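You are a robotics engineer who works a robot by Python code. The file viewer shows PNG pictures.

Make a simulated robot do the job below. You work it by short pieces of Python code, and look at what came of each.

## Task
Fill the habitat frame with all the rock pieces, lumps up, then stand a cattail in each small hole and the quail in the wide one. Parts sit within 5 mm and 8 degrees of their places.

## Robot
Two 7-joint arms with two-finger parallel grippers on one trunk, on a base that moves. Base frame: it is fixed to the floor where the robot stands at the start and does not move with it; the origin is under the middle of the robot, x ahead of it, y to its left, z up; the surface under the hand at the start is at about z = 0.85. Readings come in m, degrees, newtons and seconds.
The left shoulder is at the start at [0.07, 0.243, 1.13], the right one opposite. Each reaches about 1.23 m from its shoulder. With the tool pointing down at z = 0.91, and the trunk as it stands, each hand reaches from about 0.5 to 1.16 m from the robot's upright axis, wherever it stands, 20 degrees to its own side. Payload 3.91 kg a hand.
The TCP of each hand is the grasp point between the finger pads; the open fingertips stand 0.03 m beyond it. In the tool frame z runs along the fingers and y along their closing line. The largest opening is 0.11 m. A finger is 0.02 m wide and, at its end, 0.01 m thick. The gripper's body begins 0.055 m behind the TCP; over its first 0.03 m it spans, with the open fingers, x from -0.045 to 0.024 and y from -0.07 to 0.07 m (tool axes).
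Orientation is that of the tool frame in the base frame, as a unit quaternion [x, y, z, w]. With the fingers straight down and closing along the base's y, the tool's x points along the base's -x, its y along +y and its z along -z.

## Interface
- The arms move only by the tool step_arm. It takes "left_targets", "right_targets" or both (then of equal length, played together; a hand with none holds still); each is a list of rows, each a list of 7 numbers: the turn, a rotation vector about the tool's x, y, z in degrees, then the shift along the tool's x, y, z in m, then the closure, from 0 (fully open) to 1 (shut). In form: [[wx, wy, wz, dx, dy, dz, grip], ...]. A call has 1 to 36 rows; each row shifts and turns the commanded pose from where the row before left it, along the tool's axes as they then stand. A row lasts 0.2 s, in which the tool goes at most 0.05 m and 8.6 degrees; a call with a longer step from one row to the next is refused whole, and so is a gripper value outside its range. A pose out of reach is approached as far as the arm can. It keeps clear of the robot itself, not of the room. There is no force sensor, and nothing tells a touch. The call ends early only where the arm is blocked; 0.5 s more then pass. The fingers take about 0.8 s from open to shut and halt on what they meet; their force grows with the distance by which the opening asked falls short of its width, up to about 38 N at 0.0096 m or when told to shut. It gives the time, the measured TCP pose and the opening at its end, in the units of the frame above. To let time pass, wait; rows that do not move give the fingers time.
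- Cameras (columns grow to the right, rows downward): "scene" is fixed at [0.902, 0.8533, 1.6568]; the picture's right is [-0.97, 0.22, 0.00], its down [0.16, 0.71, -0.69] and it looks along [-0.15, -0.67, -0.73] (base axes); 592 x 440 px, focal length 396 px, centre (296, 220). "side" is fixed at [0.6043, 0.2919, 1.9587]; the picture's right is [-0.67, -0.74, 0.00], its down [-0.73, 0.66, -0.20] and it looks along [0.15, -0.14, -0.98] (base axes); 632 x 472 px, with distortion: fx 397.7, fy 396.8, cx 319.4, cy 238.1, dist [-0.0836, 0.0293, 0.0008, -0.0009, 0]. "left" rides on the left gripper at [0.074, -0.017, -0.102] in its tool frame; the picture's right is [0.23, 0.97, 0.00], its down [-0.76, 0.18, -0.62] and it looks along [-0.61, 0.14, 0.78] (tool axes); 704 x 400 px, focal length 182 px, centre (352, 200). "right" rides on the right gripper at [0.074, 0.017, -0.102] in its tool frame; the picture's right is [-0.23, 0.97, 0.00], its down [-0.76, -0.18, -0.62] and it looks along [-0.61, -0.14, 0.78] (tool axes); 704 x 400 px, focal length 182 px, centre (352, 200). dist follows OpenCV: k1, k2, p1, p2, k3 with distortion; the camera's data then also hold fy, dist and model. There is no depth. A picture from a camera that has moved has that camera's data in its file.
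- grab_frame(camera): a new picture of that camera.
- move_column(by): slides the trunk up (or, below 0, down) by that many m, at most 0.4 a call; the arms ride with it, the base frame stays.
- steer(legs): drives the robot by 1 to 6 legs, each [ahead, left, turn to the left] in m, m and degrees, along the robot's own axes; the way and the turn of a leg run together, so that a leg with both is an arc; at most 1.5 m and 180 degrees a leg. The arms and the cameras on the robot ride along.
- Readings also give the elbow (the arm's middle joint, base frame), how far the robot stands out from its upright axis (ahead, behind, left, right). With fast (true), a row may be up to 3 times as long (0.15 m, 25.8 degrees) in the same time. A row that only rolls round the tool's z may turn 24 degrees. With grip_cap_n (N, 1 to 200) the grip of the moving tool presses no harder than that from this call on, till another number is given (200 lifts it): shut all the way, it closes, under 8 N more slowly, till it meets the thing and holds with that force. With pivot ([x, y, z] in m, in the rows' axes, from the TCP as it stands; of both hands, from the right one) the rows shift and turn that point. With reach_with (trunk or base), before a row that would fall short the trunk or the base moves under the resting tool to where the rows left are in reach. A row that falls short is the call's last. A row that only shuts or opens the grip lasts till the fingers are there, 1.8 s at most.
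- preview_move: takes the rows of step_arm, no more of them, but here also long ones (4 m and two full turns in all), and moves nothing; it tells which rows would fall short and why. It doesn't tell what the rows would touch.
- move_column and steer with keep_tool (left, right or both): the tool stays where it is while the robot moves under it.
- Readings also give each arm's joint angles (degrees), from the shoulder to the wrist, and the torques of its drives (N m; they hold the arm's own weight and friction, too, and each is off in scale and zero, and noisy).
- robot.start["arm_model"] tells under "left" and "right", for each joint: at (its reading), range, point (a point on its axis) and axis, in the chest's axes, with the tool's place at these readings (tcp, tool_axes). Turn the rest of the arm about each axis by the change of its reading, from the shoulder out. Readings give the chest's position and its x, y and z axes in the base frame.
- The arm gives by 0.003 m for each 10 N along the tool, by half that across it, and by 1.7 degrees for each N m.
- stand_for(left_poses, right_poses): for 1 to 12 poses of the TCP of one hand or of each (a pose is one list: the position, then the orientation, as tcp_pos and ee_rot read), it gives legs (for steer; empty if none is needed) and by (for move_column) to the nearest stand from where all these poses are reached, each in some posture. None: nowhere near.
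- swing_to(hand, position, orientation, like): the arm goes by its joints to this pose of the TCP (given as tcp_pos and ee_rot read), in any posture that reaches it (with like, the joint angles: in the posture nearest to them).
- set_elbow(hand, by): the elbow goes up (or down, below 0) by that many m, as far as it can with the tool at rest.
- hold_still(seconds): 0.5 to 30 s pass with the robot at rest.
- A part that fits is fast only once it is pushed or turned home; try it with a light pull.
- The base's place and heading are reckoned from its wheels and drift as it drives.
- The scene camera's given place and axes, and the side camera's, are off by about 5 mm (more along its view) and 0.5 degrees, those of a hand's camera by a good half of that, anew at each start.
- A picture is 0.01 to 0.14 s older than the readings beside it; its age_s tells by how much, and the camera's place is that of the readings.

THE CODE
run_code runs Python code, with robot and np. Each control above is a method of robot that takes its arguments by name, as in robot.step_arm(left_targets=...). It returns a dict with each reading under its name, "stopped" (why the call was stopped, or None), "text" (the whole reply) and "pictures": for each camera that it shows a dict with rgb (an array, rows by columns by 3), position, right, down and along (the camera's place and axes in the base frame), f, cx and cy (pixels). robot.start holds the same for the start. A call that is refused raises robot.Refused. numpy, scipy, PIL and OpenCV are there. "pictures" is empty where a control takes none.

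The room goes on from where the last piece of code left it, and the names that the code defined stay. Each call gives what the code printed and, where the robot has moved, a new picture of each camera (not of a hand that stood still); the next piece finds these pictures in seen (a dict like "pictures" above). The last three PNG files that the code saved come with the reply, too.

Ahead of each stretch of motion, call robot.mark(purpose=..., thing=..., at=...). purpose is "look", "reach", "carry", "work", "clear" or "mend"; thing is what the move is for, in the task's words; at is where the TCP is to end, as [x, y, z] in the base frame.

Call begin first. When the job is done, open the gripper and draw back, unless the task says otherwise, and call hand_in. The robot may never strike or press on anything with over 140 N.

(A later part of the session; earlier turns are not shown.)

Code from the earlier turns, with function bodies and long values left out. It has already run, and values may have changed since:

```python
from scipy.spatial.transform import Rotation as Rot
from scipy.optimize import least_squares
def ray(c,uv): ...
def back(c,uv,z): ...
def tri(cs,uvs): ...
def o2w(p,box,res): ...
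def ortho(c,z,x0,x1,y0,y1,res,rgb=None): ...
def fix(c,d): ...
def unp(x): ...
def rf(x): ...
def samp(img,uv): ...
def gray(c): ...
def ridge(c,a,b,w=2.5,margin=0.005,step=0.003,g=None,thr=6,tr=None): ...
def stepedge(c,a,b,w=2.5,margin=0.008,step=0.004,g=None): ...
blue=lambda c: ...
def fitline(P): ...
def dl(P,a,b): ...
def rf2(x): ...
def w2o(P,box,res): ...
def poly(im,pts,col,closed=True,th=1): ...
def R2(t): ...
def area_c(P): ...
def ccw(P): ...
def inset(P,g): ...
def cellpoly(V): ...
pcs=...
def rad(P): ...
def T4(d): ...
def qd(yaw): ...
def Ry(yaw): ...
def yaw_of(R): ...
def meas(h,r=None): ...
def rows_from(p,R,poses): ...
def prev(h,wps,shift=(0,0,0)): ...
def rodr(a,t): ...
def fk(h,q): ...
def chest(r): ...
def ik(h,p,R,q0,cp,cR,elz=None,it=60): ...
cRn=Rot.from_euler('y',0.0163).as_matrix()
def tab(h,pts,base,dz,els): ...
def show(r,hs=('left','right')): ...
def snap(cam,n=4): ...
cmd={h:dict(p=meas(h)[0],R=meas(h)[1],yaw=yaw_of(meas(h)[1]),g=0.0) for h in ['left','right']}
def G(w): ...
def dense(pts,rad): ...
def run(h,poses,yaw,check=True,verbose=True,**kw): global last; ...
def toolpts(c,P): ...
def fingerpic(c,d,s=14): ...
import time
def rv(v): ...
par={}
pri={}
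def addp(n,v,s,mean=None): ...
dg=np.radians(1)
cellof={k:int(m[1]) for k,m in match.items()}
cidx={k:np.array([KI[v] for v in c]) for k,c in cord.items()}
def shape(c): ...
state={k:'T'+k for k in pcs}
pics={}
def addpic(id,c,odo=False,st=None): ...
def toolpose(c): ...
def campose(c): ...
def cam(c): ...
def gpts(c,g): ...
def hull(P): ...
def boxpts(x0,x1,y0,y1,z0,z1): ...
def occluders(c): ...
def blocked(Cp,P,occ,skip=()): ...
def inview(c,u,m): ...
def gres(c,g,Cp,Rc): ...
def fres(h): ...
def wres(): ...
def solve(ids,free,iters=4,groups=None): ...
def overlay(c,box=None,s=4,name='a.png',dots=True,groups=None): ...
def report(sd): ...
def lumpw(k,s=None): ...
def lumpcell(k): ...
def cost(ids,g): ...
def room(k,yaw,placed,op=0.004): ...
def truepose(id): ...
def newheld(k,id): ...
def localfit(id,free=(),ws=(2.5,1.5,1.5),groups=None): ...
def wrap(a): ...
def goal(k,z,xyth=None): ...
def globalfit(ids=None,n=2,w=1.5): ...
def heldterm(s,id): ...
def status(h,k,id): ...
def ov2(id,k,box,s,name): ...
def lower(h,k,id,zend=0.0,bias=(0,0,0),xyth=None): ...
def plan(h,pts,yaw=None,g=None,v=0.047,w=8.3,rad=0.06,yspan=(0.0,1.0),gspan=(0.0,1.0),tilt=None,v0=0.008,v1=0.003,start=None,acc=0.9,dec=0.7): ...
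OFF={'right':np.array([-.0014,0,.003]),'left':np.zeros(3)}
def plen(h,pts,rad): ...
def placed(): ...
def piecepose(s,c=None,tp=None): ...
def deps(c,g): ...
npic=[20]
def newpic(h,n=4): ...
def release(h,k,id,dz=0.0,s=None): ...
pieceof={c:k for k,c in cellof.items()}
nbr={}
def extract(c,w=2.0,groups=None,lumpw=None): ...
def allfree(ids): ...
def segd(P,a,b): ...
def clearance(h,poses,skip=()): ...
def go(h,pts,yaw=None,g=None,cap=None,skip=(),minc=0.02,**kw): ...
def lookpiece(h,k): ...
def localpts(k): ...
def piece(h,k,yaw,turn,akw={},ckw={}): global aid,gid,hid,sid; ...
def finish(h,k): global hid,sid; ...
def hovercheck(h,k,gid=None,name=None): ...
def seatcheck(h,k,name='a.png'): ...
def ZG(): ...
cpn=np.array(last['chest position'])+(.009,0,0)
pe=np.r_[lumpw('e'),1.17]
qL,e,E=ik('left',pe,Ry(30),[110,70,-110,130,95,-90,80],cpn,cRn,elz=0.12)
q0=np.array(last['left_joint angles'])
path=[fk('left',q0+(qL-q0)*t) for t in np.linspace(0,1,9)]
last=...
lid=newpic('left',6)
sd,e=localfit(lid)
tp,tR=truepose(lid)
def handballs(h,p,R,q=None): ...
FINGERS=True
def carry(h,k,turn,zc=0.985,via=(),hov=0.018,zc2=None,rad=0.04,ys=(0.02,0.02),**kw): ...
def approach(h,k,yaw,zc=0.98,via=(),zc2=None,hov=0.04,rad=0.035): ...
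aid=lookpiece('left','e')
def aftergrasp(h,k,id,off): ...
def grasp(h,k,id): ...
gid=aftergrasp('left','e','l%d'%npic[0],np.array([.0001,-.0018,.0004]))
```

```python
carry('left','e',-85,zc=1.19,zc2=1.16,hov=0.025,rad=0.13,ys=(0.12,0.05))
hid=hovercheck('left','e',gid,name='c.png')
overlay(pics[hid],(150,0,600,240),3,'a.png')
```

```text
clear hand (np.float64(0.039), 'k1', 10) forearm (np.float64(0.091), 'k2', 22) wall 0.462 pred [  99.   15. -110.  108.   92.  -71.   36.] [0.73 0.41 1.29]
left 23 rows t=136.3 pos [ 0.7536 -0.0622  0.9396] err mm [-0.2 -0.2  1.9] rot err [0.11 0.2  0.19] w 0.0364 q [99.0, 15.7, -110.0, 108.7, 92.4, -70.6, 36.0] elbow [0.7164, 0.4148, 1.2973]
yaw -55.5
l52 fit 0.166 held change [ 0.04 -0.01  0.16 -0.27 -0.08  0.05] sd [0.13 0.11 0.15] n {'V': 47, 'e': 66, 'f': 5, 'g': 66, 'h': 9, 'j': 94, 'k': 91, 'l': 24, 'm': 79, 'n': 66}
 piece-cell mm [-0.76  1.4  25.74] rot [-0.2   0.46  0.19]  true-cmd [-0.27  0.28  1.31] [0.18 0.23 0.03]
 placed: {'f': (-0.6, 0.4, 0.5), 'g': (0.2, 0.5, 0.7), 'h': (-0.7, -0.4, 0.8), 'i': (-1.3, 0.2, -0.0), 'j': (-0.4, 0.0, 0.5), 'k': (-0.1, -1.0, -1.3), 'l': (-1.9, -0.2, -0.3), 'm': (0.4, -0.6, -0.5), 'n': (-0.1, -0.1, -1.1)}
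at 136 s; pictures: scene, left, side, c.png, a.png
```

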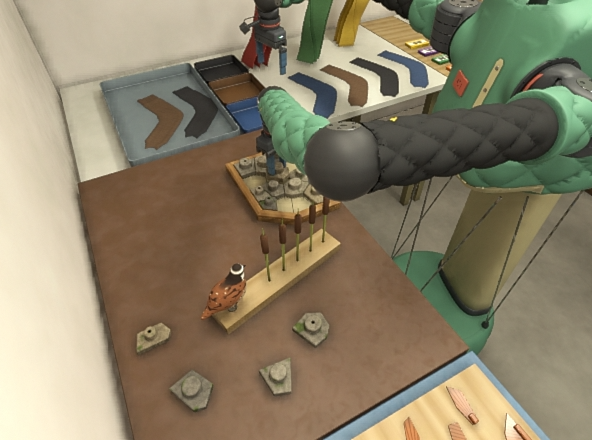

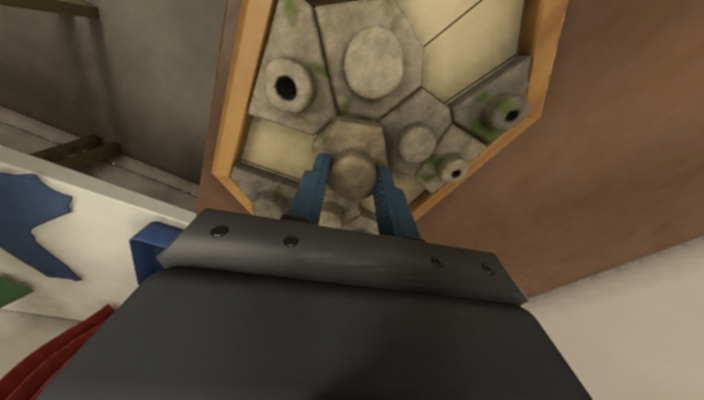

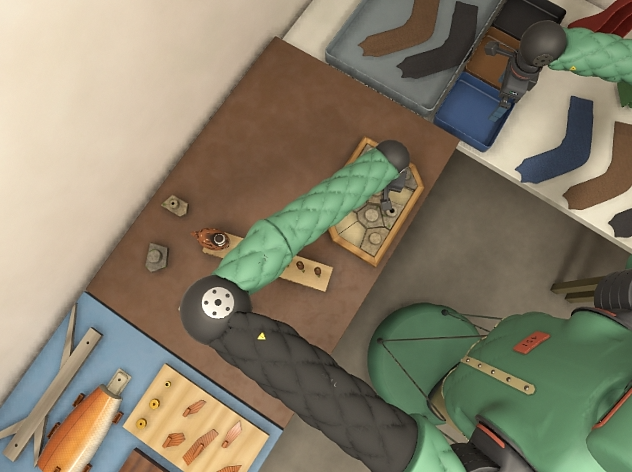

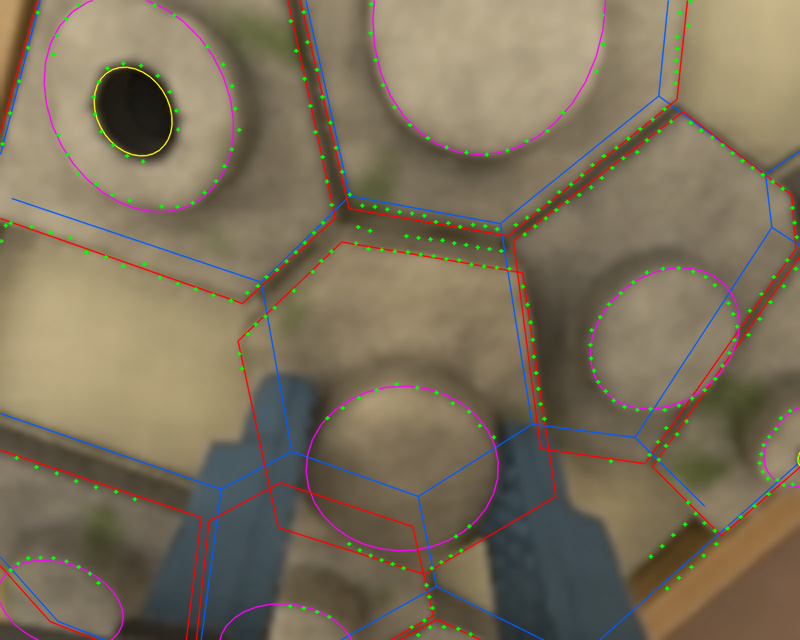

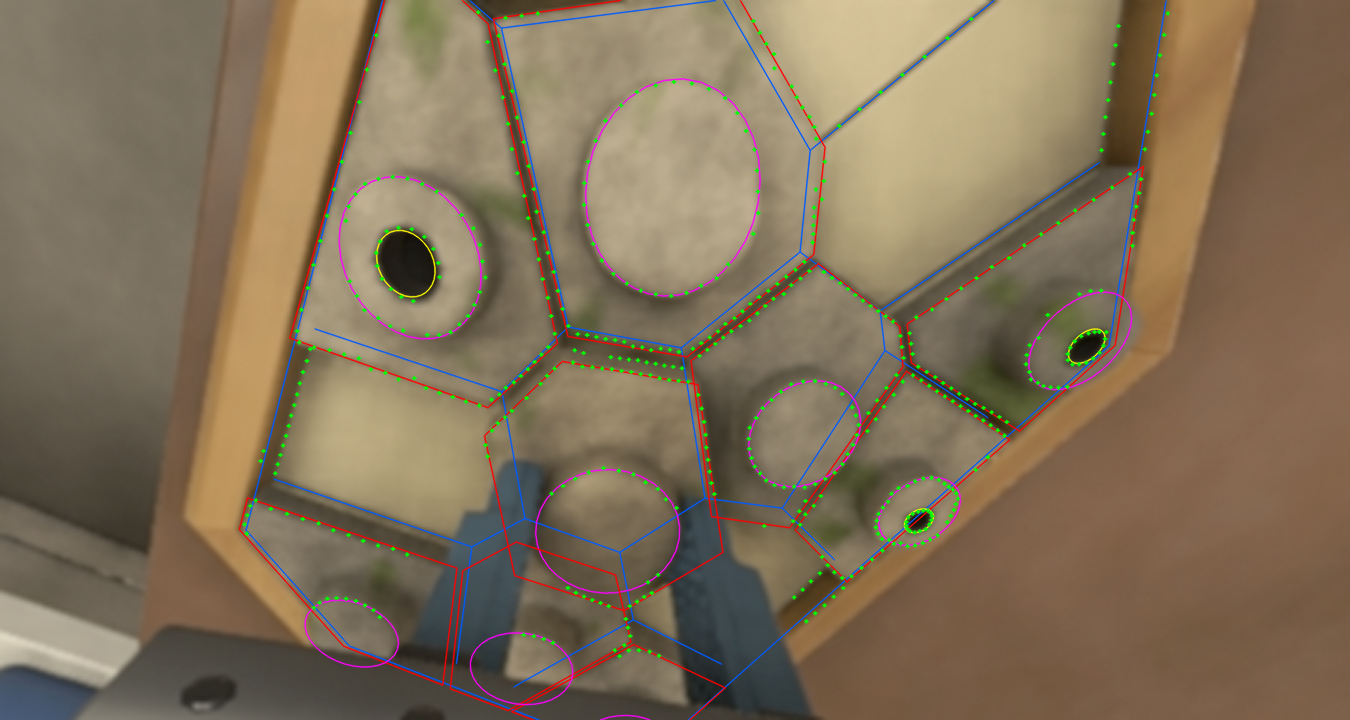

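```python
t0=time.time(); sd=globalfit(n=1,w=1.5); report(sd); print(par['FOOT'],time.time()-t0); placed(); status('left','e',hid)
def gaps(k,v):
    c=cellof[k]; P,cc=shape(c); W=v[:2]+P@R2(v[2]).T; n=len(P); out=[]
    for i in range(n):
        a,b=W[i],W[(i+1)%n]; nb=nbr[c,i]
        if nb is None:
            Vv=par['V'].reshape(-1,2)[cidx[c]]; out+=[dl(x,Vv[i],Vv[(i+1)%n])+.001 for x in(a,b)]
        else:
            Q,qc=shape(nb); s=state[pieceof[nb]]; u=par[s] if s[0]=='F' else np.r_[qc,0]; Q=u[:2]+Q@R2(u[2]).T; j=[j for j in range(len(Q)) if nbr[nb,j]==c][0]
            out+=[-dl(x,Q[j],Q[(j+1)%len(Q)]) for x in(a,b)]
    return np.array(out)
def bestspot(k):
    v0=np.r_[shape(cellof[k])[1],0]; s=least_squares(lambda d:np.r_[(gaps(k,v0+d*[1e-3,1e-3,dg])-.0016)*1e3,d*[.8,.8,.5]],np.zeros(3)); v=v0+s.x*[1e-3,1e-3,dg]
    print(' spot',s.x.round(2),'gaps',(gaps(k,v)*1e3).round(1)); return v
print(last['left_joint torques'])
lower('left','e',hid,zend=0.0022,xyth=bestspot('e'))
sid=seatcheck('left','e')
```

```text
median px 0.13741374978017576
side [ 0.3  -0.09 -0.06] [ 0.8 -0.3 -2.7] sd [0.1  0.1  0.03] [2.1 1.9 0.7]
scene [-0.08  0.43  0.07] [ 4.6 -3.7 -2.3] sd [0.05 0.06 0.04] [1.2 1.1 0.8]
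left [ 0.06  0.04 -0.07] [ 0.  -0.3  4.6] sd [0.06 0.06 0.05] [0.2 0.3 0.3]
right [ 0.22 -0.21 -0.07] [-0.7 -0.7 -2.6] sd [0.02 0.02 0.03] [0.1 0.2 0.3]
odo [ 0.58  0.17 -0.88] [0.65 0.98 1.14]
ZF [863.52] [0.34]
ZT [850.13] [0.34]
RH [13.] [0.03]
TH [12.31] [0.08]
HL [31.8] [0.41]
gap [0.87 0.65] [0.02 0.05]
pad [ 9.48 30.09] [0.1  0.27]
[0.0026] 18.969431400299072
 placed: {'f': (-0.6, 0.3, 0.5), 'g': (0.1, 0.4, 0.7), 'h': (-0.7, -0.5, 0.7), 'i': (-1.3, 0.2, -0.1), 'j': (-0.2, -0.0, 0.5), 'k': (-0.1, -1.2, -1.1), 'l': (-1.6, -0.7, -0.3), 'm': (0.6, -0.5, -0.4), 'n': (-0.1, -0.1, -1.0)}
 piece-cell mm [-0.75  1.42 25.91] rot [-0.19  0.43  0.17]  true-cmd [-0.29  0.21  1.52] [0.19 0.2  0.13]
[50.54, 0.57, 17.66, -1.1, 0.01, 0.04, -0.23]
 spot [-0.08 -0.05 -0.17] gaps [2.  1.6 1.6 2.  1.7 1.6 2.1 1.5 1.9 1.8 1.3 2. ]
shift [  0.67  -1.47 -23.71] -0.34
left 6 rows t=137.8 pos [ 0.7545 -0.0642  0.9161] err mm [ 0.  -0.7  2.1] rot err [0.31 0.1  0.02] w 0.0364 q [97.4, 15.1, -110.9, 107.9, 90.8, -69.9, 35.7] elbow [0.7174, 0.4086, 1.283]
l53 fit 0.227 held resid px 0.29 59 torques [47.82, 1.05, 15.25, -0.27, -0.21, -0.11, -0.26]
 piece-cell mm [-0.68 -0.54  3.11] rot [-0.03  0.43 -0.29]  true-cmd [-0.88 -0.41  2.43] [0.35 0.21 0.02]
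at 138 s; pictures: scene, left, side, a.png
```

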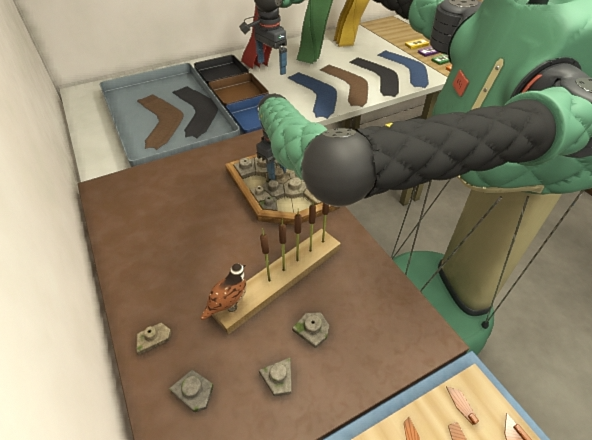

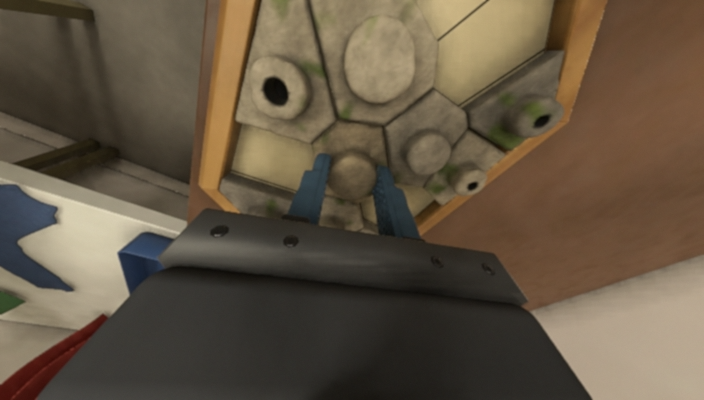

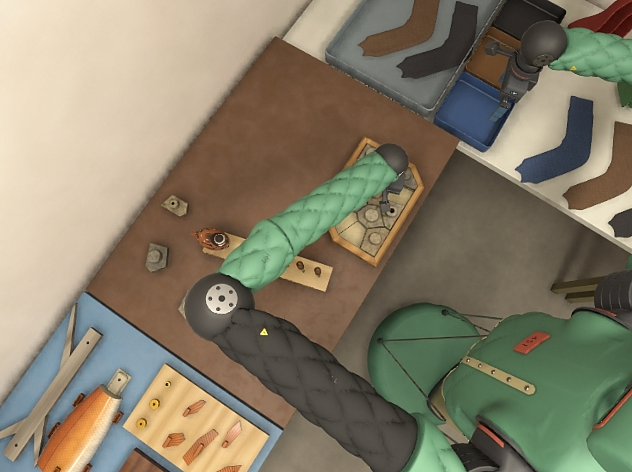

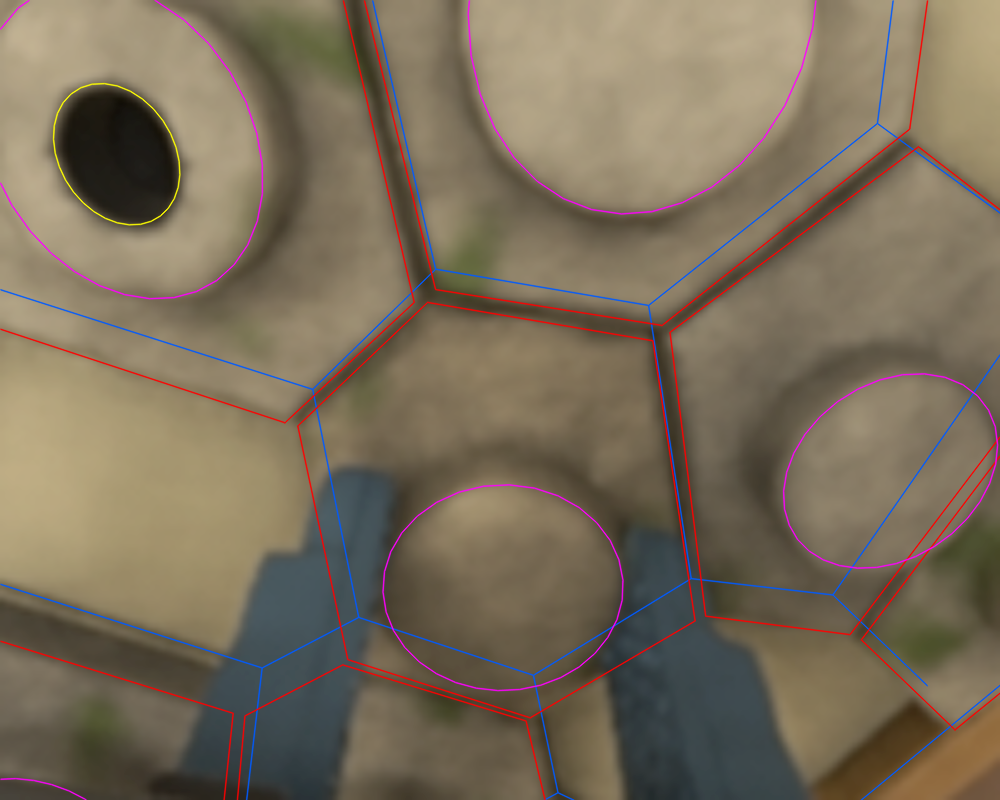

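```python
def arc(h,end,yaw,g=None,ys=(0.1,0.05),gspan=(0.15,.85),via=(),z0=1.08,rad=0.12,need=0.035,skip=(),**kw):
    c=cmd[h]; best=None
    for dz in np.arange(0,0.2,0.015):
        for da,db in((0,0),(-.03,.03),(.03,-.03)):
            pts=[np.r_[c['p'][:2],z0+dz+da]]+[np.r_[v,z0+dz] for v in via]+[np.r_[end[:2],z0+dz+db],end]; L=plen(h,pts,rad)
            poses,y=plan(h,pts,yaw,g,rad=rad,yspan=(ys[0]/L,1-ys[1]/L),gspan=gspan,**kw); cl=clearance(h,poses,skip)
            if cl[0][0]>=need and cl[1][0]>0.03 and cl[2]>0.01: best=(poses,y,cl,z0+dz); break
        if best: break
    assert best,('no arc',cl)
    print('arc z %.3f'%best[3],'clear',best[2]); run(h,best[0],best[1])
def pieceL(k,yaw,turn,akw={},ckw={}):
    global aid,gid
    h='left'; tgt=np.r_[lumpw(k),ZG()]; robot.mark(purpose='reach',thing='rock piece',at=[float(v) for v in tgt])
    arc(h,tgt+(0,0,.04)-OFF[h],yaw,G(2*par['L'+k][2]+0.022),**dict(dict(ys=(0.04,0.1)),**akw)); aid=lookpiece(h,k); gid=grasp(h,k,aid)
    c=cmd[h]; p,y=goal(k,par['ZF'][0]+.025); y=c['yaw']+turn+wrap(y-c['yaw']-turn)
    robot.mark(purpose='carry',thing='rock piece',at=[float(v) for v in p-(0,0,.0225)])
    arc(h,p-OFF[h],y,**ckw); print('yaw',y); finish(h,k)
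def finish(h,k):
    global hid,sid
    hid=hovercheck(h,k,gid,name='c.png'); p,R=piecepose(state[k],pics[hid]); print('torques',last[h+'_joint torques'])
    assert np.linalg.norm(p[:2]-shape(cellof[k])[1])<0.005 and np.degrees(np.linalg.norm(Rot.from_matrix(R).as_rotvec()))<5
    lower(h,k,hid,zend=0.0025,xyth=bestspot(k)); sid=seatcheck(h,k)
OFF['left']=np.array([-0.0002,-0.0004,0.001])
release('left','e',sid)
pieceL('d',-15,-23)
```

```text
arc z 1.140 clear ((np.float64(0.039), 'k3', 10), (np.float64(0.084), 'k2', 0), np.float64(0.342), array([ 104.,   68., -118.,  119.,   87.,  -74.,   35.]), array([0.43, 0.78, 1.27]))
left 22 rows t=143.2 pos [0.7703 0.4409 0.9404] err mm [-0.4  1.   1.1] rot err [-0.1   0.13  0.05] w 0.0576 q [103.9, 67.3, -117.3, 118.7, 87.6, -74.6, 35.5] elbow [0.4283, 0.7883, 1.2639]
l54 fit 0.129 piece rms 0.21 56 change [ 0.28  0.02 -0.22] lump [-0.   0.4 18.3 -0.1] true-cmd [0.14 0.22 0.29]
left 6 rows t=145.3 pos [0.7703 0.4387 0.8991] err mm [-0.3 -0.6 -0.9] rot err [ 0.1  -0.13 -0.06] w 0.0372 q [101.8, 66.3, -119.4, 117.9, 85.0, -71.1, 36.4] elbow [0.4393, 0.7845, 1.256]
l55 fit 0.113 held [  0.66   0.1   37.59 -49.3    0.02   0.09] change [ 0.29 -0.17 -0.07  0.13  0.05 -0.04] true-cmd [-0.16 -0.24 -0.58]
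arc z 1.170 clear ((np.float64(0.035), 'k4', 8), (np.float64(0.085), 'k5', 0), np.float64(0.342), array([ 100.,   14., -111.,   99.,   96.,  -70.,   45.]), array([0.73, 0.4 , 1.29]))
left 24 rows t=151.1 pos [ 0.8242 -0.0665  0.9386] err mm [-0.2 -0.5  1.8] rot err [0.22 0.29 0.13] w 0.0372 q [98.7, 14.2, -110.9, 99.4, 95.3, -70.2, 45.5] elbow [0.722, 0.401, 1.2979]
yaw -37.58436976794121
l56 fit 0.161 held change [ 0.06  0.07  0.04 -0.12  0.09  0.06] sd [0.11 0.13 0.15] n {'V': 7, 'd': 106, 'e': 95, 'f': 19, 'g': 74, 'h': 78, 'j': 14, 'k': 4, 'l': 58, 'm': 82, 'n': 88}
 piece-cell mm [ 0.34  0.5  25.34] rot [0.26 0.23 0.15]  true-cmd [0.19 0.   1.46] [0.09 0.17 0.12]
 placed: {'e': (-0.6, -0.5, -0.3), 'f': (-0.6, 0.3, 0.5), 'g': (0.3, 0.4, 1.0), 'h': (-0.7, -0.5, 0.6), 'i': (-1.3, 0.2, -0.1), 'j': (-0.3, -0.0, 0.5), 'k': (-0.1, -1.2, -1.0), 'l': (-1.6, -0.7, -0.4), 'm': (0.7, -0.5, -0.4), 'n': (-0.1, -0.1, -1.0)}
torques [51.51, 1.03, 18.68, -0.94, -0.07, 0.03, -0.22]
 spot [-0.44 -0.22  0.06] gaps [1.3 1.8 1.8 2.  2.3 1.9 1.3 0.9 2.1 2.2 1.2 1.5]
shift [ -0.78  -0.72 -22.84] -0.09
left 6 rows t=152.7 pos [ 0.8222 -0.0661  0.9149] err mm [-1.4  0.7  0.9] rot err [0.15 0.07 0.23] w 0.0372 q [98.0, 13.7, -112.1, 99.2, 94.4, -68.7, 45.8] elbow [0.7223, 0.3964, 1.2892]
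l57 fit 0.255 held resid px 0.18 87 torques [50.25, 0.5, 15.95, -1.5, -0.13, 0.09, -0.13]
 piece-cell mm [-1.38  0.35  2.86] rot [0.24 0.17 0.11]  true-cmd [-0.8   0.6   1.82] [0.07 0.12 0.17]
at 153 s; pictures: scene, left, side, b.png, c.png, a.png
```

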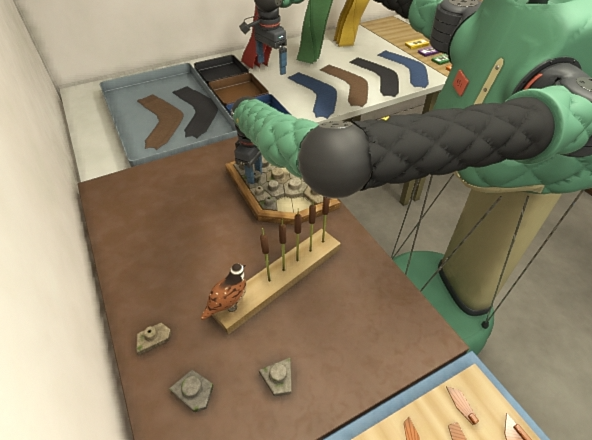

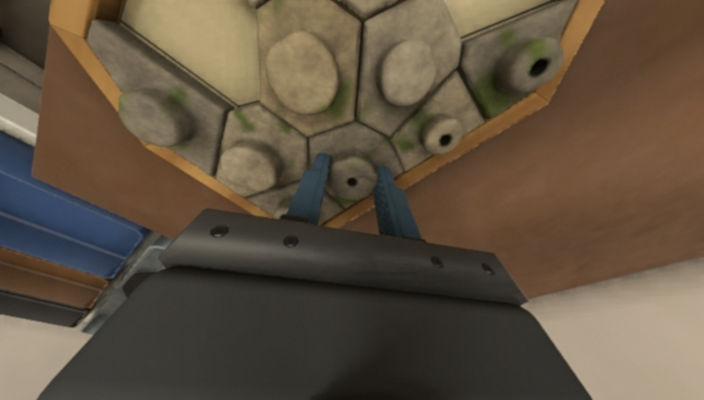

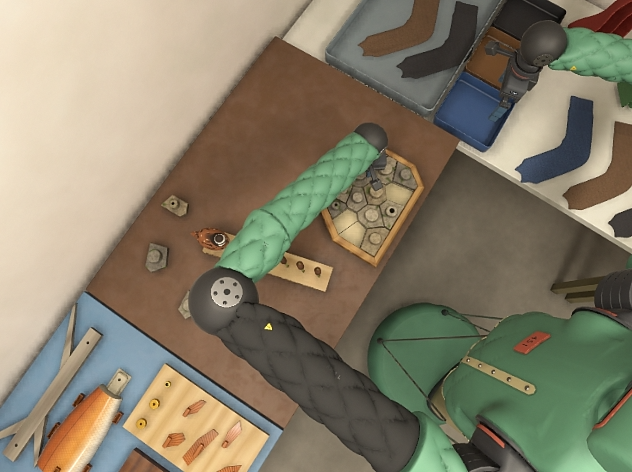

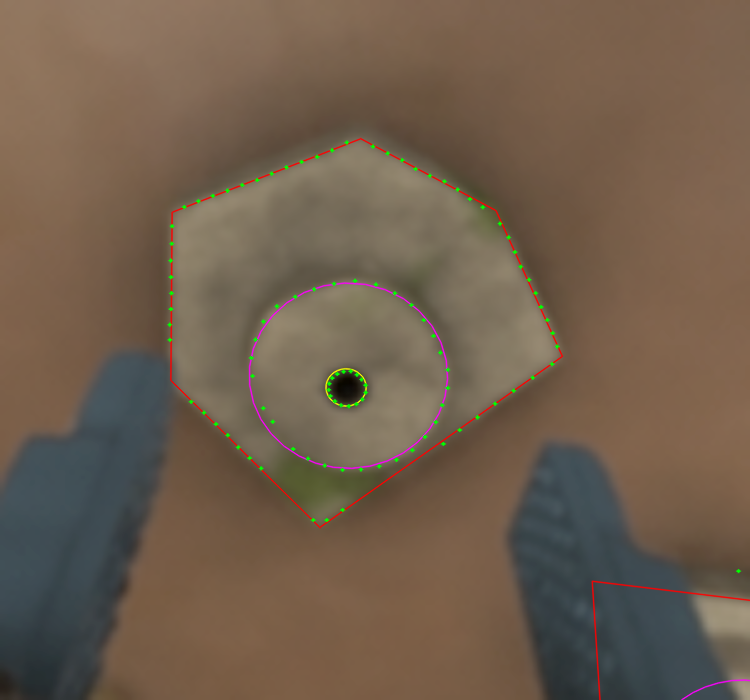

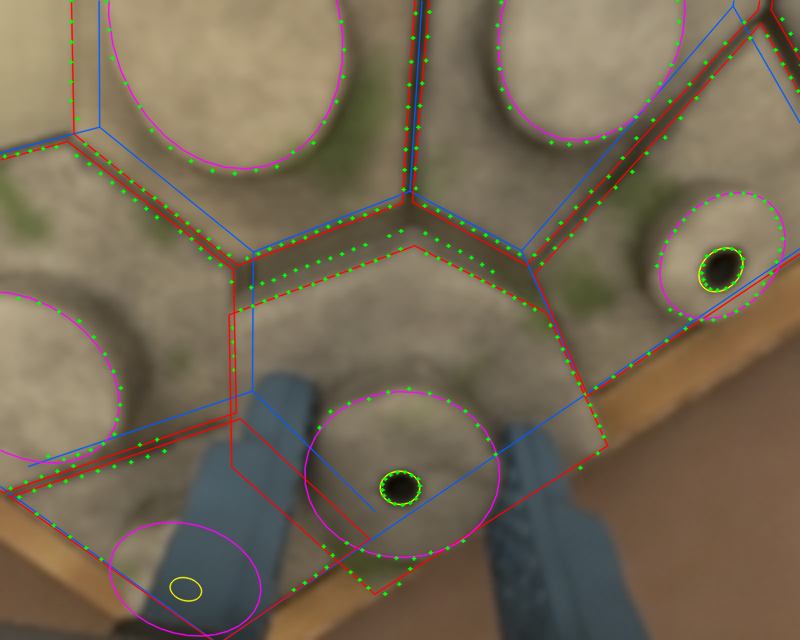

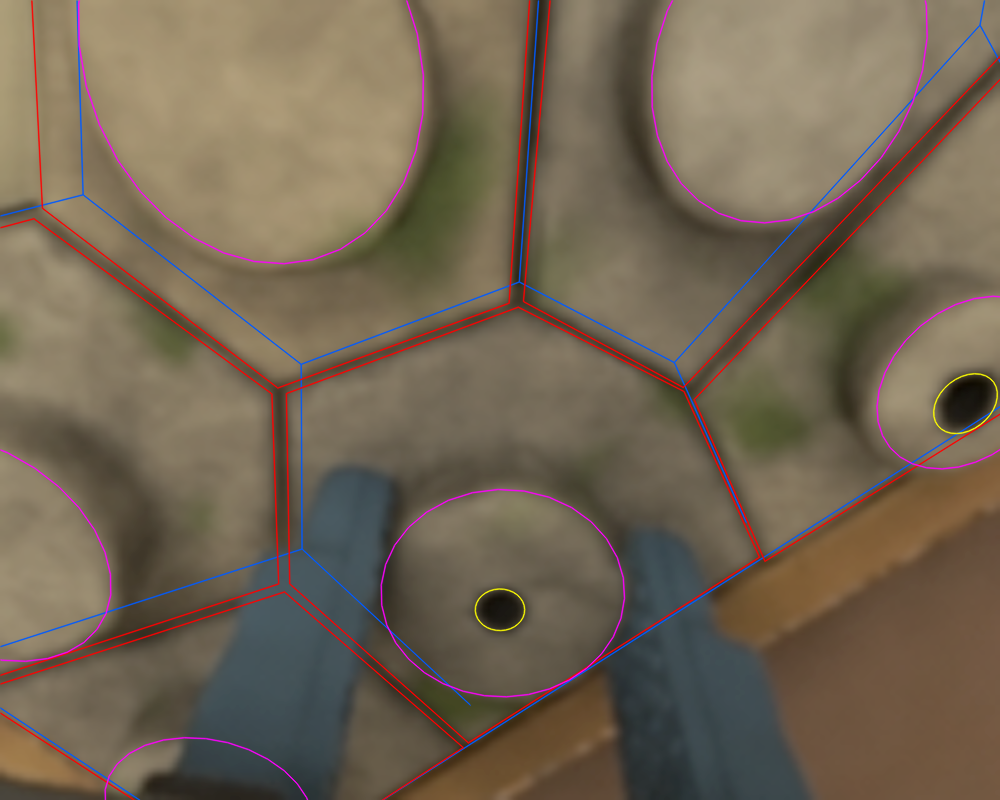

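```python
def finish(h,k):
    global hid,sid
    hid=hovercheck(h,k,gid,name='c.png'); p,R=piecepose(state[k],pics[hid]); print('torques',last[h+'_joint torques'])
    assert np.linalg.norm(p[:2]-shape(cellof[k])[1])<0.005 and np.degrees(np.linalg.norm(Rot.from_matrix(R).as_rotvec()))<5
    lower(h,k,hid,zend=0.0025,xyth=bestspot(k),bias=(0.0005,0,0)); sid=seatcheck(h,k)
release('left','d',sid)
pieceL('b',12,-107)
```

```text
arc z 1.080 clear ((np.float64(0.054), 'qh', 11), (np.float64(0.096), 'k2', 0), np.float64(0.066), array([  99.,   48., -116.,   75.,  101.,  -73.,   36.]), array([0.58, 0.68, 1.27]))
left 22 rows t=158.4 pos [1.0358 0.5204 0.9411] err mm [0.3 0.8 1.8] rot err [-0.14  0.22 -0.07] w 0.0575 q [99.0, 48.3, -115.9, 75.4, 101.0, -72.8, 36.2] elbow [0.5738, 0.6827, 1.2751]
l58 fit 0.151 piece rms 0.2 55 change [-0.18 -0.33 -0.01] lump [-0.2 -0.  18.1  0.1] true-cmd [ 0.21 -0.25  0.92]
left 6 rows t=161.4 pos [1.0346 0.519  0.9006] err mm [-0.5  0.1  1.2] rot err [-0.01  0.11 -0.07] w 0.0367 q [95.8, 47.8, -115.3, 74.4, 99.6, -70.7, 36.2] elbow [0.578, 0.6808, 1.2543]
l59 fit 0.134 held [  0.21   0.36  95.12 -50.76  -0.14  -0.18] change [ 0.32  0.02  0.26 -0.14  0.01 -0.04] true-cmd [ 0.37 -0.37  1.46]
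arc z 1.155 clear ((np.float64(0.037), 'k5', 10), (np.float64(0.101), 'k1', 26), np.float64(0.066), array([  98.,   10., -108.,  109.,   91.,  -72.,    3.]), array([0.74, 0.36, 1.29]))
left 27 rows t=167.2 pos [ 0.7095 -0.1121  0.9382] err mm [-0.6  0.3 -0.1] rot err [-0.08  0.08  0.01] w 0.0367 q [97.8, 10.6, -108.6, 109.7, 91.0, -71.1, 2.8] elbow [0.7266, 0.3677, 1.2947]
yaw -95.11234821440831
l60 fit 0.167 held change [ 0.06 -0.04  0.04 -0.05 -0.01 -0.01] sd [0.12 0.11 0.22] n {'b': 53, 'd': 115, 'e': 93, 'f': 65, 'h': 40, 'j': 41, 'k': 94, 'l': 9, 'm': 41, 'n': 56}
 piece-cell mm [-0.92  1.07 24.52] rot [-0.2   0.15  0.07]  true-cmd [-1.08  0.76  0.56] [-0.03 -0.01  0.03]
 placed: {'d': (-0.1, -0.2, 0.3), 'e': (-0.6, -0.6, -0.2), 'f': (-0.6, 0.2, 0.5), 'g': (0.4, 0.4, 1.0), 'h': (-0.7, -0.5, 0.6), 'i': (-1.3, 0.2, -0.1), 'j': (-0.3, -0.0, 0.4), 'k': (-0.1, -1.1, -1.1), 'l': (-1.7, -0.8, -0.5), 'm': (0.7, -0.4, -0.2), 'n': (-0.1, -0.0, -1.0)}
torques [49.61, 0.97, 18.87, -0.34, 0.0, -0.07, -0.12]
 spot [-0.24 -0.47 -0.32] gaps [0.8 1.6 1.4 1.1 1.3 1.5 1.4 1.  1.5 1.4]
shift [  1.18  -1.54 -22.02] -0.39
left 6 rows t=168.7 pos [ 0.7101 -0.1139  0.9161] err mm [-1.1  0.1 -0.2] rot err [ 0.08 -0.08 -0.02] w 0.0367 q [97.1, 10.0, -109.9, 109.1, 90.1, -70.0, 2.3] elbow [0.7266, 0.3647, 1.2799]
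l61 fit 0.254 held resid px 0.36 41 torques [48.54, 0.27, 17.23, 0.02, -0.04, -0.2, -0.14]
 piece-cell mm [ 0.29 -0.72  2.97] rot [-0.07  0.08 -0.47]  true-cmd [-1.12  0.39  1.03] [ 0.1  -0.09 -0.12]
at 169 s; pictures: scene, left, side, b.png, c.png, a.png
```

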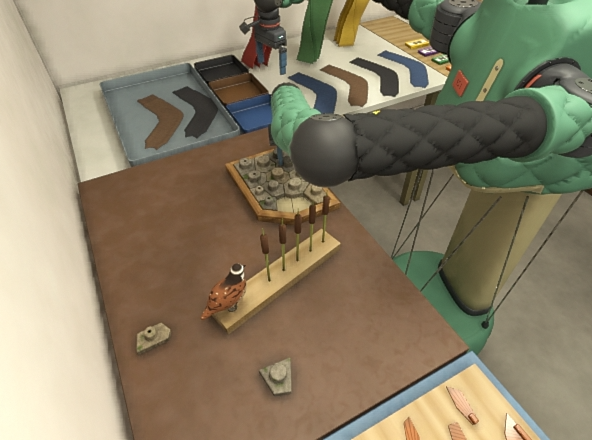

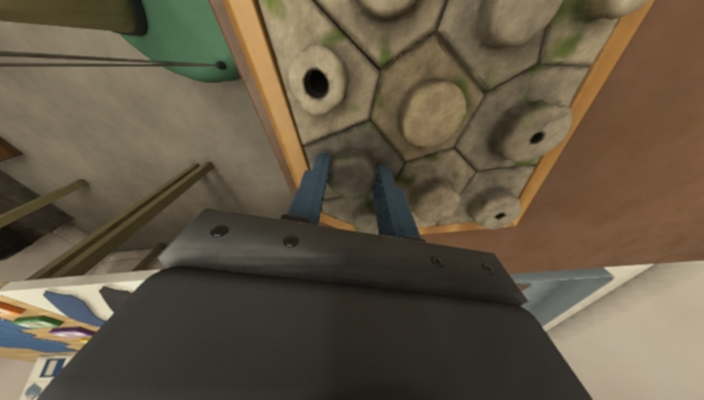

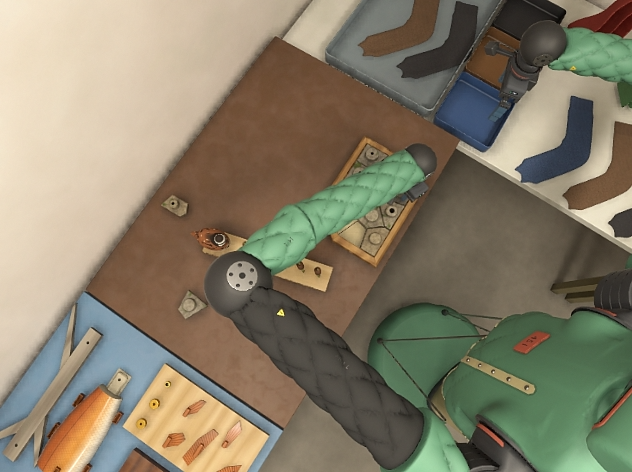

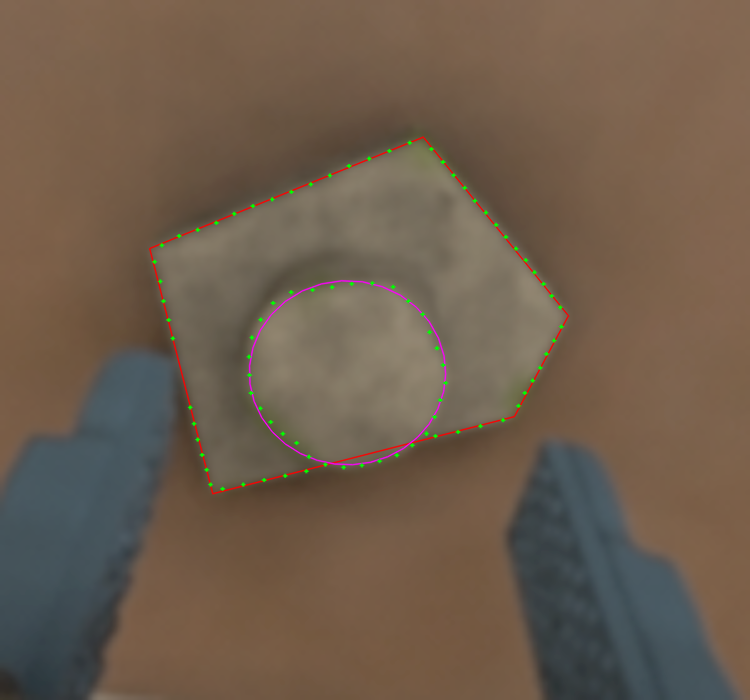

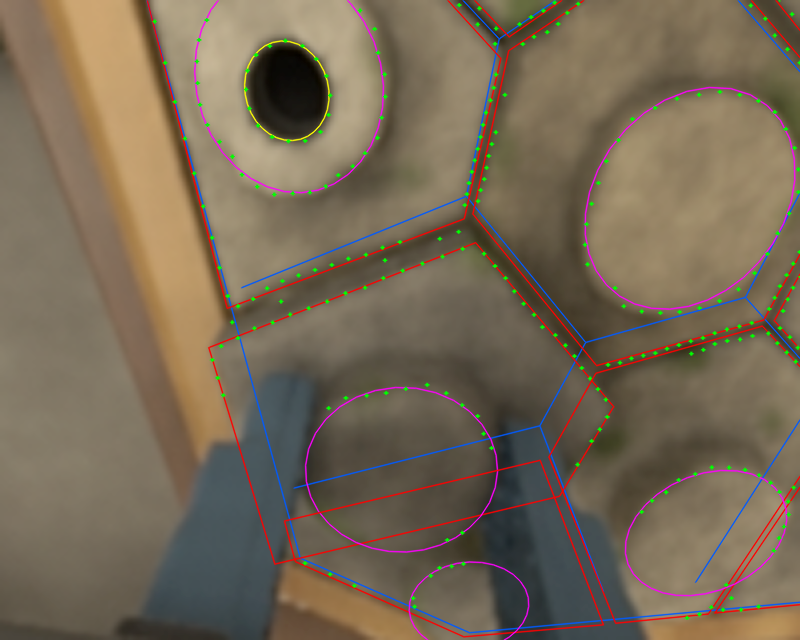

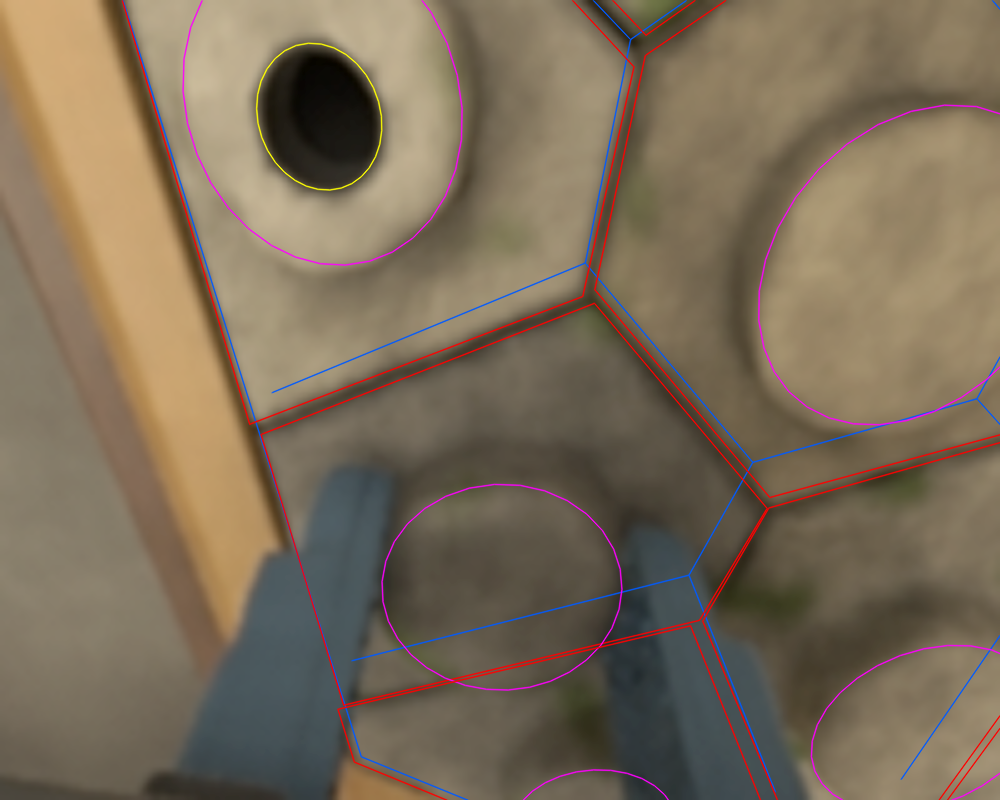

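```python
def finish(h,k):
    global hid,sid
    hid=hovercheck(h,k,gid,name='c.png'); p,R=piecepose(state[k],pics[hid]); print('torques',last[h+'_joint torques'])
    assert np.linalg.norm(p[:2]-shape(cellof[k])[1])<0.005 and np.degrees(np.linalg.norm(Rot.from_matrix(R).as_rotvec()))<5
    lower(h,k,hid,zend=0.0025,xyth=bestspot(k),bias=(0.0003,0,0)); sid=seatcheck(h,k)
release('left','b',sid)
pieceL('c',-135,184,ckw=dict(ys=(0.03,0.03)))
```

```text
arc z 1.140 clear ((np.float64(0.035), 'k3', 11), (np.float64(0.098), 'k1', 0), np.float64(0.191), array([  97.,   67., -109.,  102.,   90.,  -77., -100.]), array([0.45, 0.78, 1.24]))
left 25 rows t=175.5 pos [0.8657 0.5309 0.9388] err mm [ 0.6  1.2 -0.5] rot err [ 0.19 -0.17 -0.23] w 0.0538 q [95.7, 66.4, -107.8, 102.3, 89.2, -76.8, -99.4] elbow [0.4421, 0.7842, 1.244]
l62 fit 0.15 piece rms 0.22 46 change [-0.12 -0.18 -0.6 ] lump [ 0.4  0.  15.7  0.2] true-cmd [ 1.5   0.58 -0.49]
left 6 rows t=177.6 pos [0.8616 0.5288 0.9008] err mm [-1.5 -0.1 -0. ] rot err [ 0.26 -0.02 -0.18] w 0.0338 q [94.0, 65.8, -109.6, 101.8, 88.0, -73.9, -99.0] elbow [0.4466, 0.7811, 1.2355]
l63 fit 0.115 held [ -0.58  -0.06 -49.61 -50.39   0.2   -0.05] change [ 0.18 -1.12  0.13  0.01  0.04  0.06] true-cmd [ 0.61  0.6  -0.29]
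arc z 1.185 clear ((np.float64(0.049), 'k2', 15), (np.float64(0.058), 'k1', 29), np.float64(0.193), array([ 105.,   27., -118.,  122.,   90.,  -65.,  141.]), array([0.69, 0.51, 1.34]))
left 30 rows t=184.1 pos [0.709  0.0614 0.9375] err mm [ 0.1 -0.  -0.4] rot err [-0.26  0.01 -0.17] w 0.0338 q [105.7, 26.8, -118.9, 122.1, 90.4, -64.1, 141.3] elbow [0.6743, 0.5193, 1.3482]
yaw 49.6094703114793
l64 fit 0.172 held change [ 0.17  0.08 -0.11 -0.07  0.05  0.  ] sd [0.13 0.1  0.19] n {'V': 3, 'c': 69, 'd': 108, 'e': 61, 'f': 19, 'g': 49, 'h': 11, 'i': 91, 'j': 103, 'k': 26, 'm': 80, 'n': 88}
 piece-cell mm [ 0.01 -0.3  24.66] rot [-0.05  0.21 -0.24]  true-cmd [-0.2  -0.66  0.73] [-0.25  0.05 -0.14]
 placed: {'b': (0.3, -0.7, -0.5), 'd': (-0.1, -0.2, 0.2), 'e': (-0.5, -0.8, -0.2), 'f': (-0.5, 0.1, 0.3), 'g': (0.4, 0.4, 1.0), 'h': (-0.7, -0.5, 0.5), 'i': (-1.2, -0.1, 0.0), 'j': (-0.3, -0.0, 0.3), 'k': (-0.1, -1.0, -0.9), 'l': (-1.7, -0.8, -0.5), 'm': (0.7, -0.3, -0.1), 'n': (-0.1, -0.0, -1.1)}
torques [46.38, -0.02, 16.32, -0.83, 0.0, 0.07, -0.14]
 spot [-0.44 -0.26  0.06] gaps [1.8 1.8 2.3 2.3 1.6 1.4 2.1 2.2]
shift [ -0.15   0.03 -22.16] 0.3
left 6 rows t=185.5 pos [0.7086 0.0614 0.9162] err mm [-0.1 -0.1  0.4] rot err [-0.21 -0.1   0.15] w 0.0338 q [104.4, 26.2, -120.2, 121.6, 88.4, -62.8, 142.5] elbow [0.6788, 0.5121, 1.337]
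l65 fit 0.215 held resid px 0.46 51 torques [43.29, -1.98, 15.22, -0.04, -0.09, 0.42, -0.2]
 piece-cell mm [-0.43  0.21  3.23] rot [-0.01  0.1   0.26]  true-cmd [-0.59 -0.22  1.46] [-0.21 -0.07  0.07]
at 186 s; pictures: scene, left, side, b.png, c.png, a.png
```

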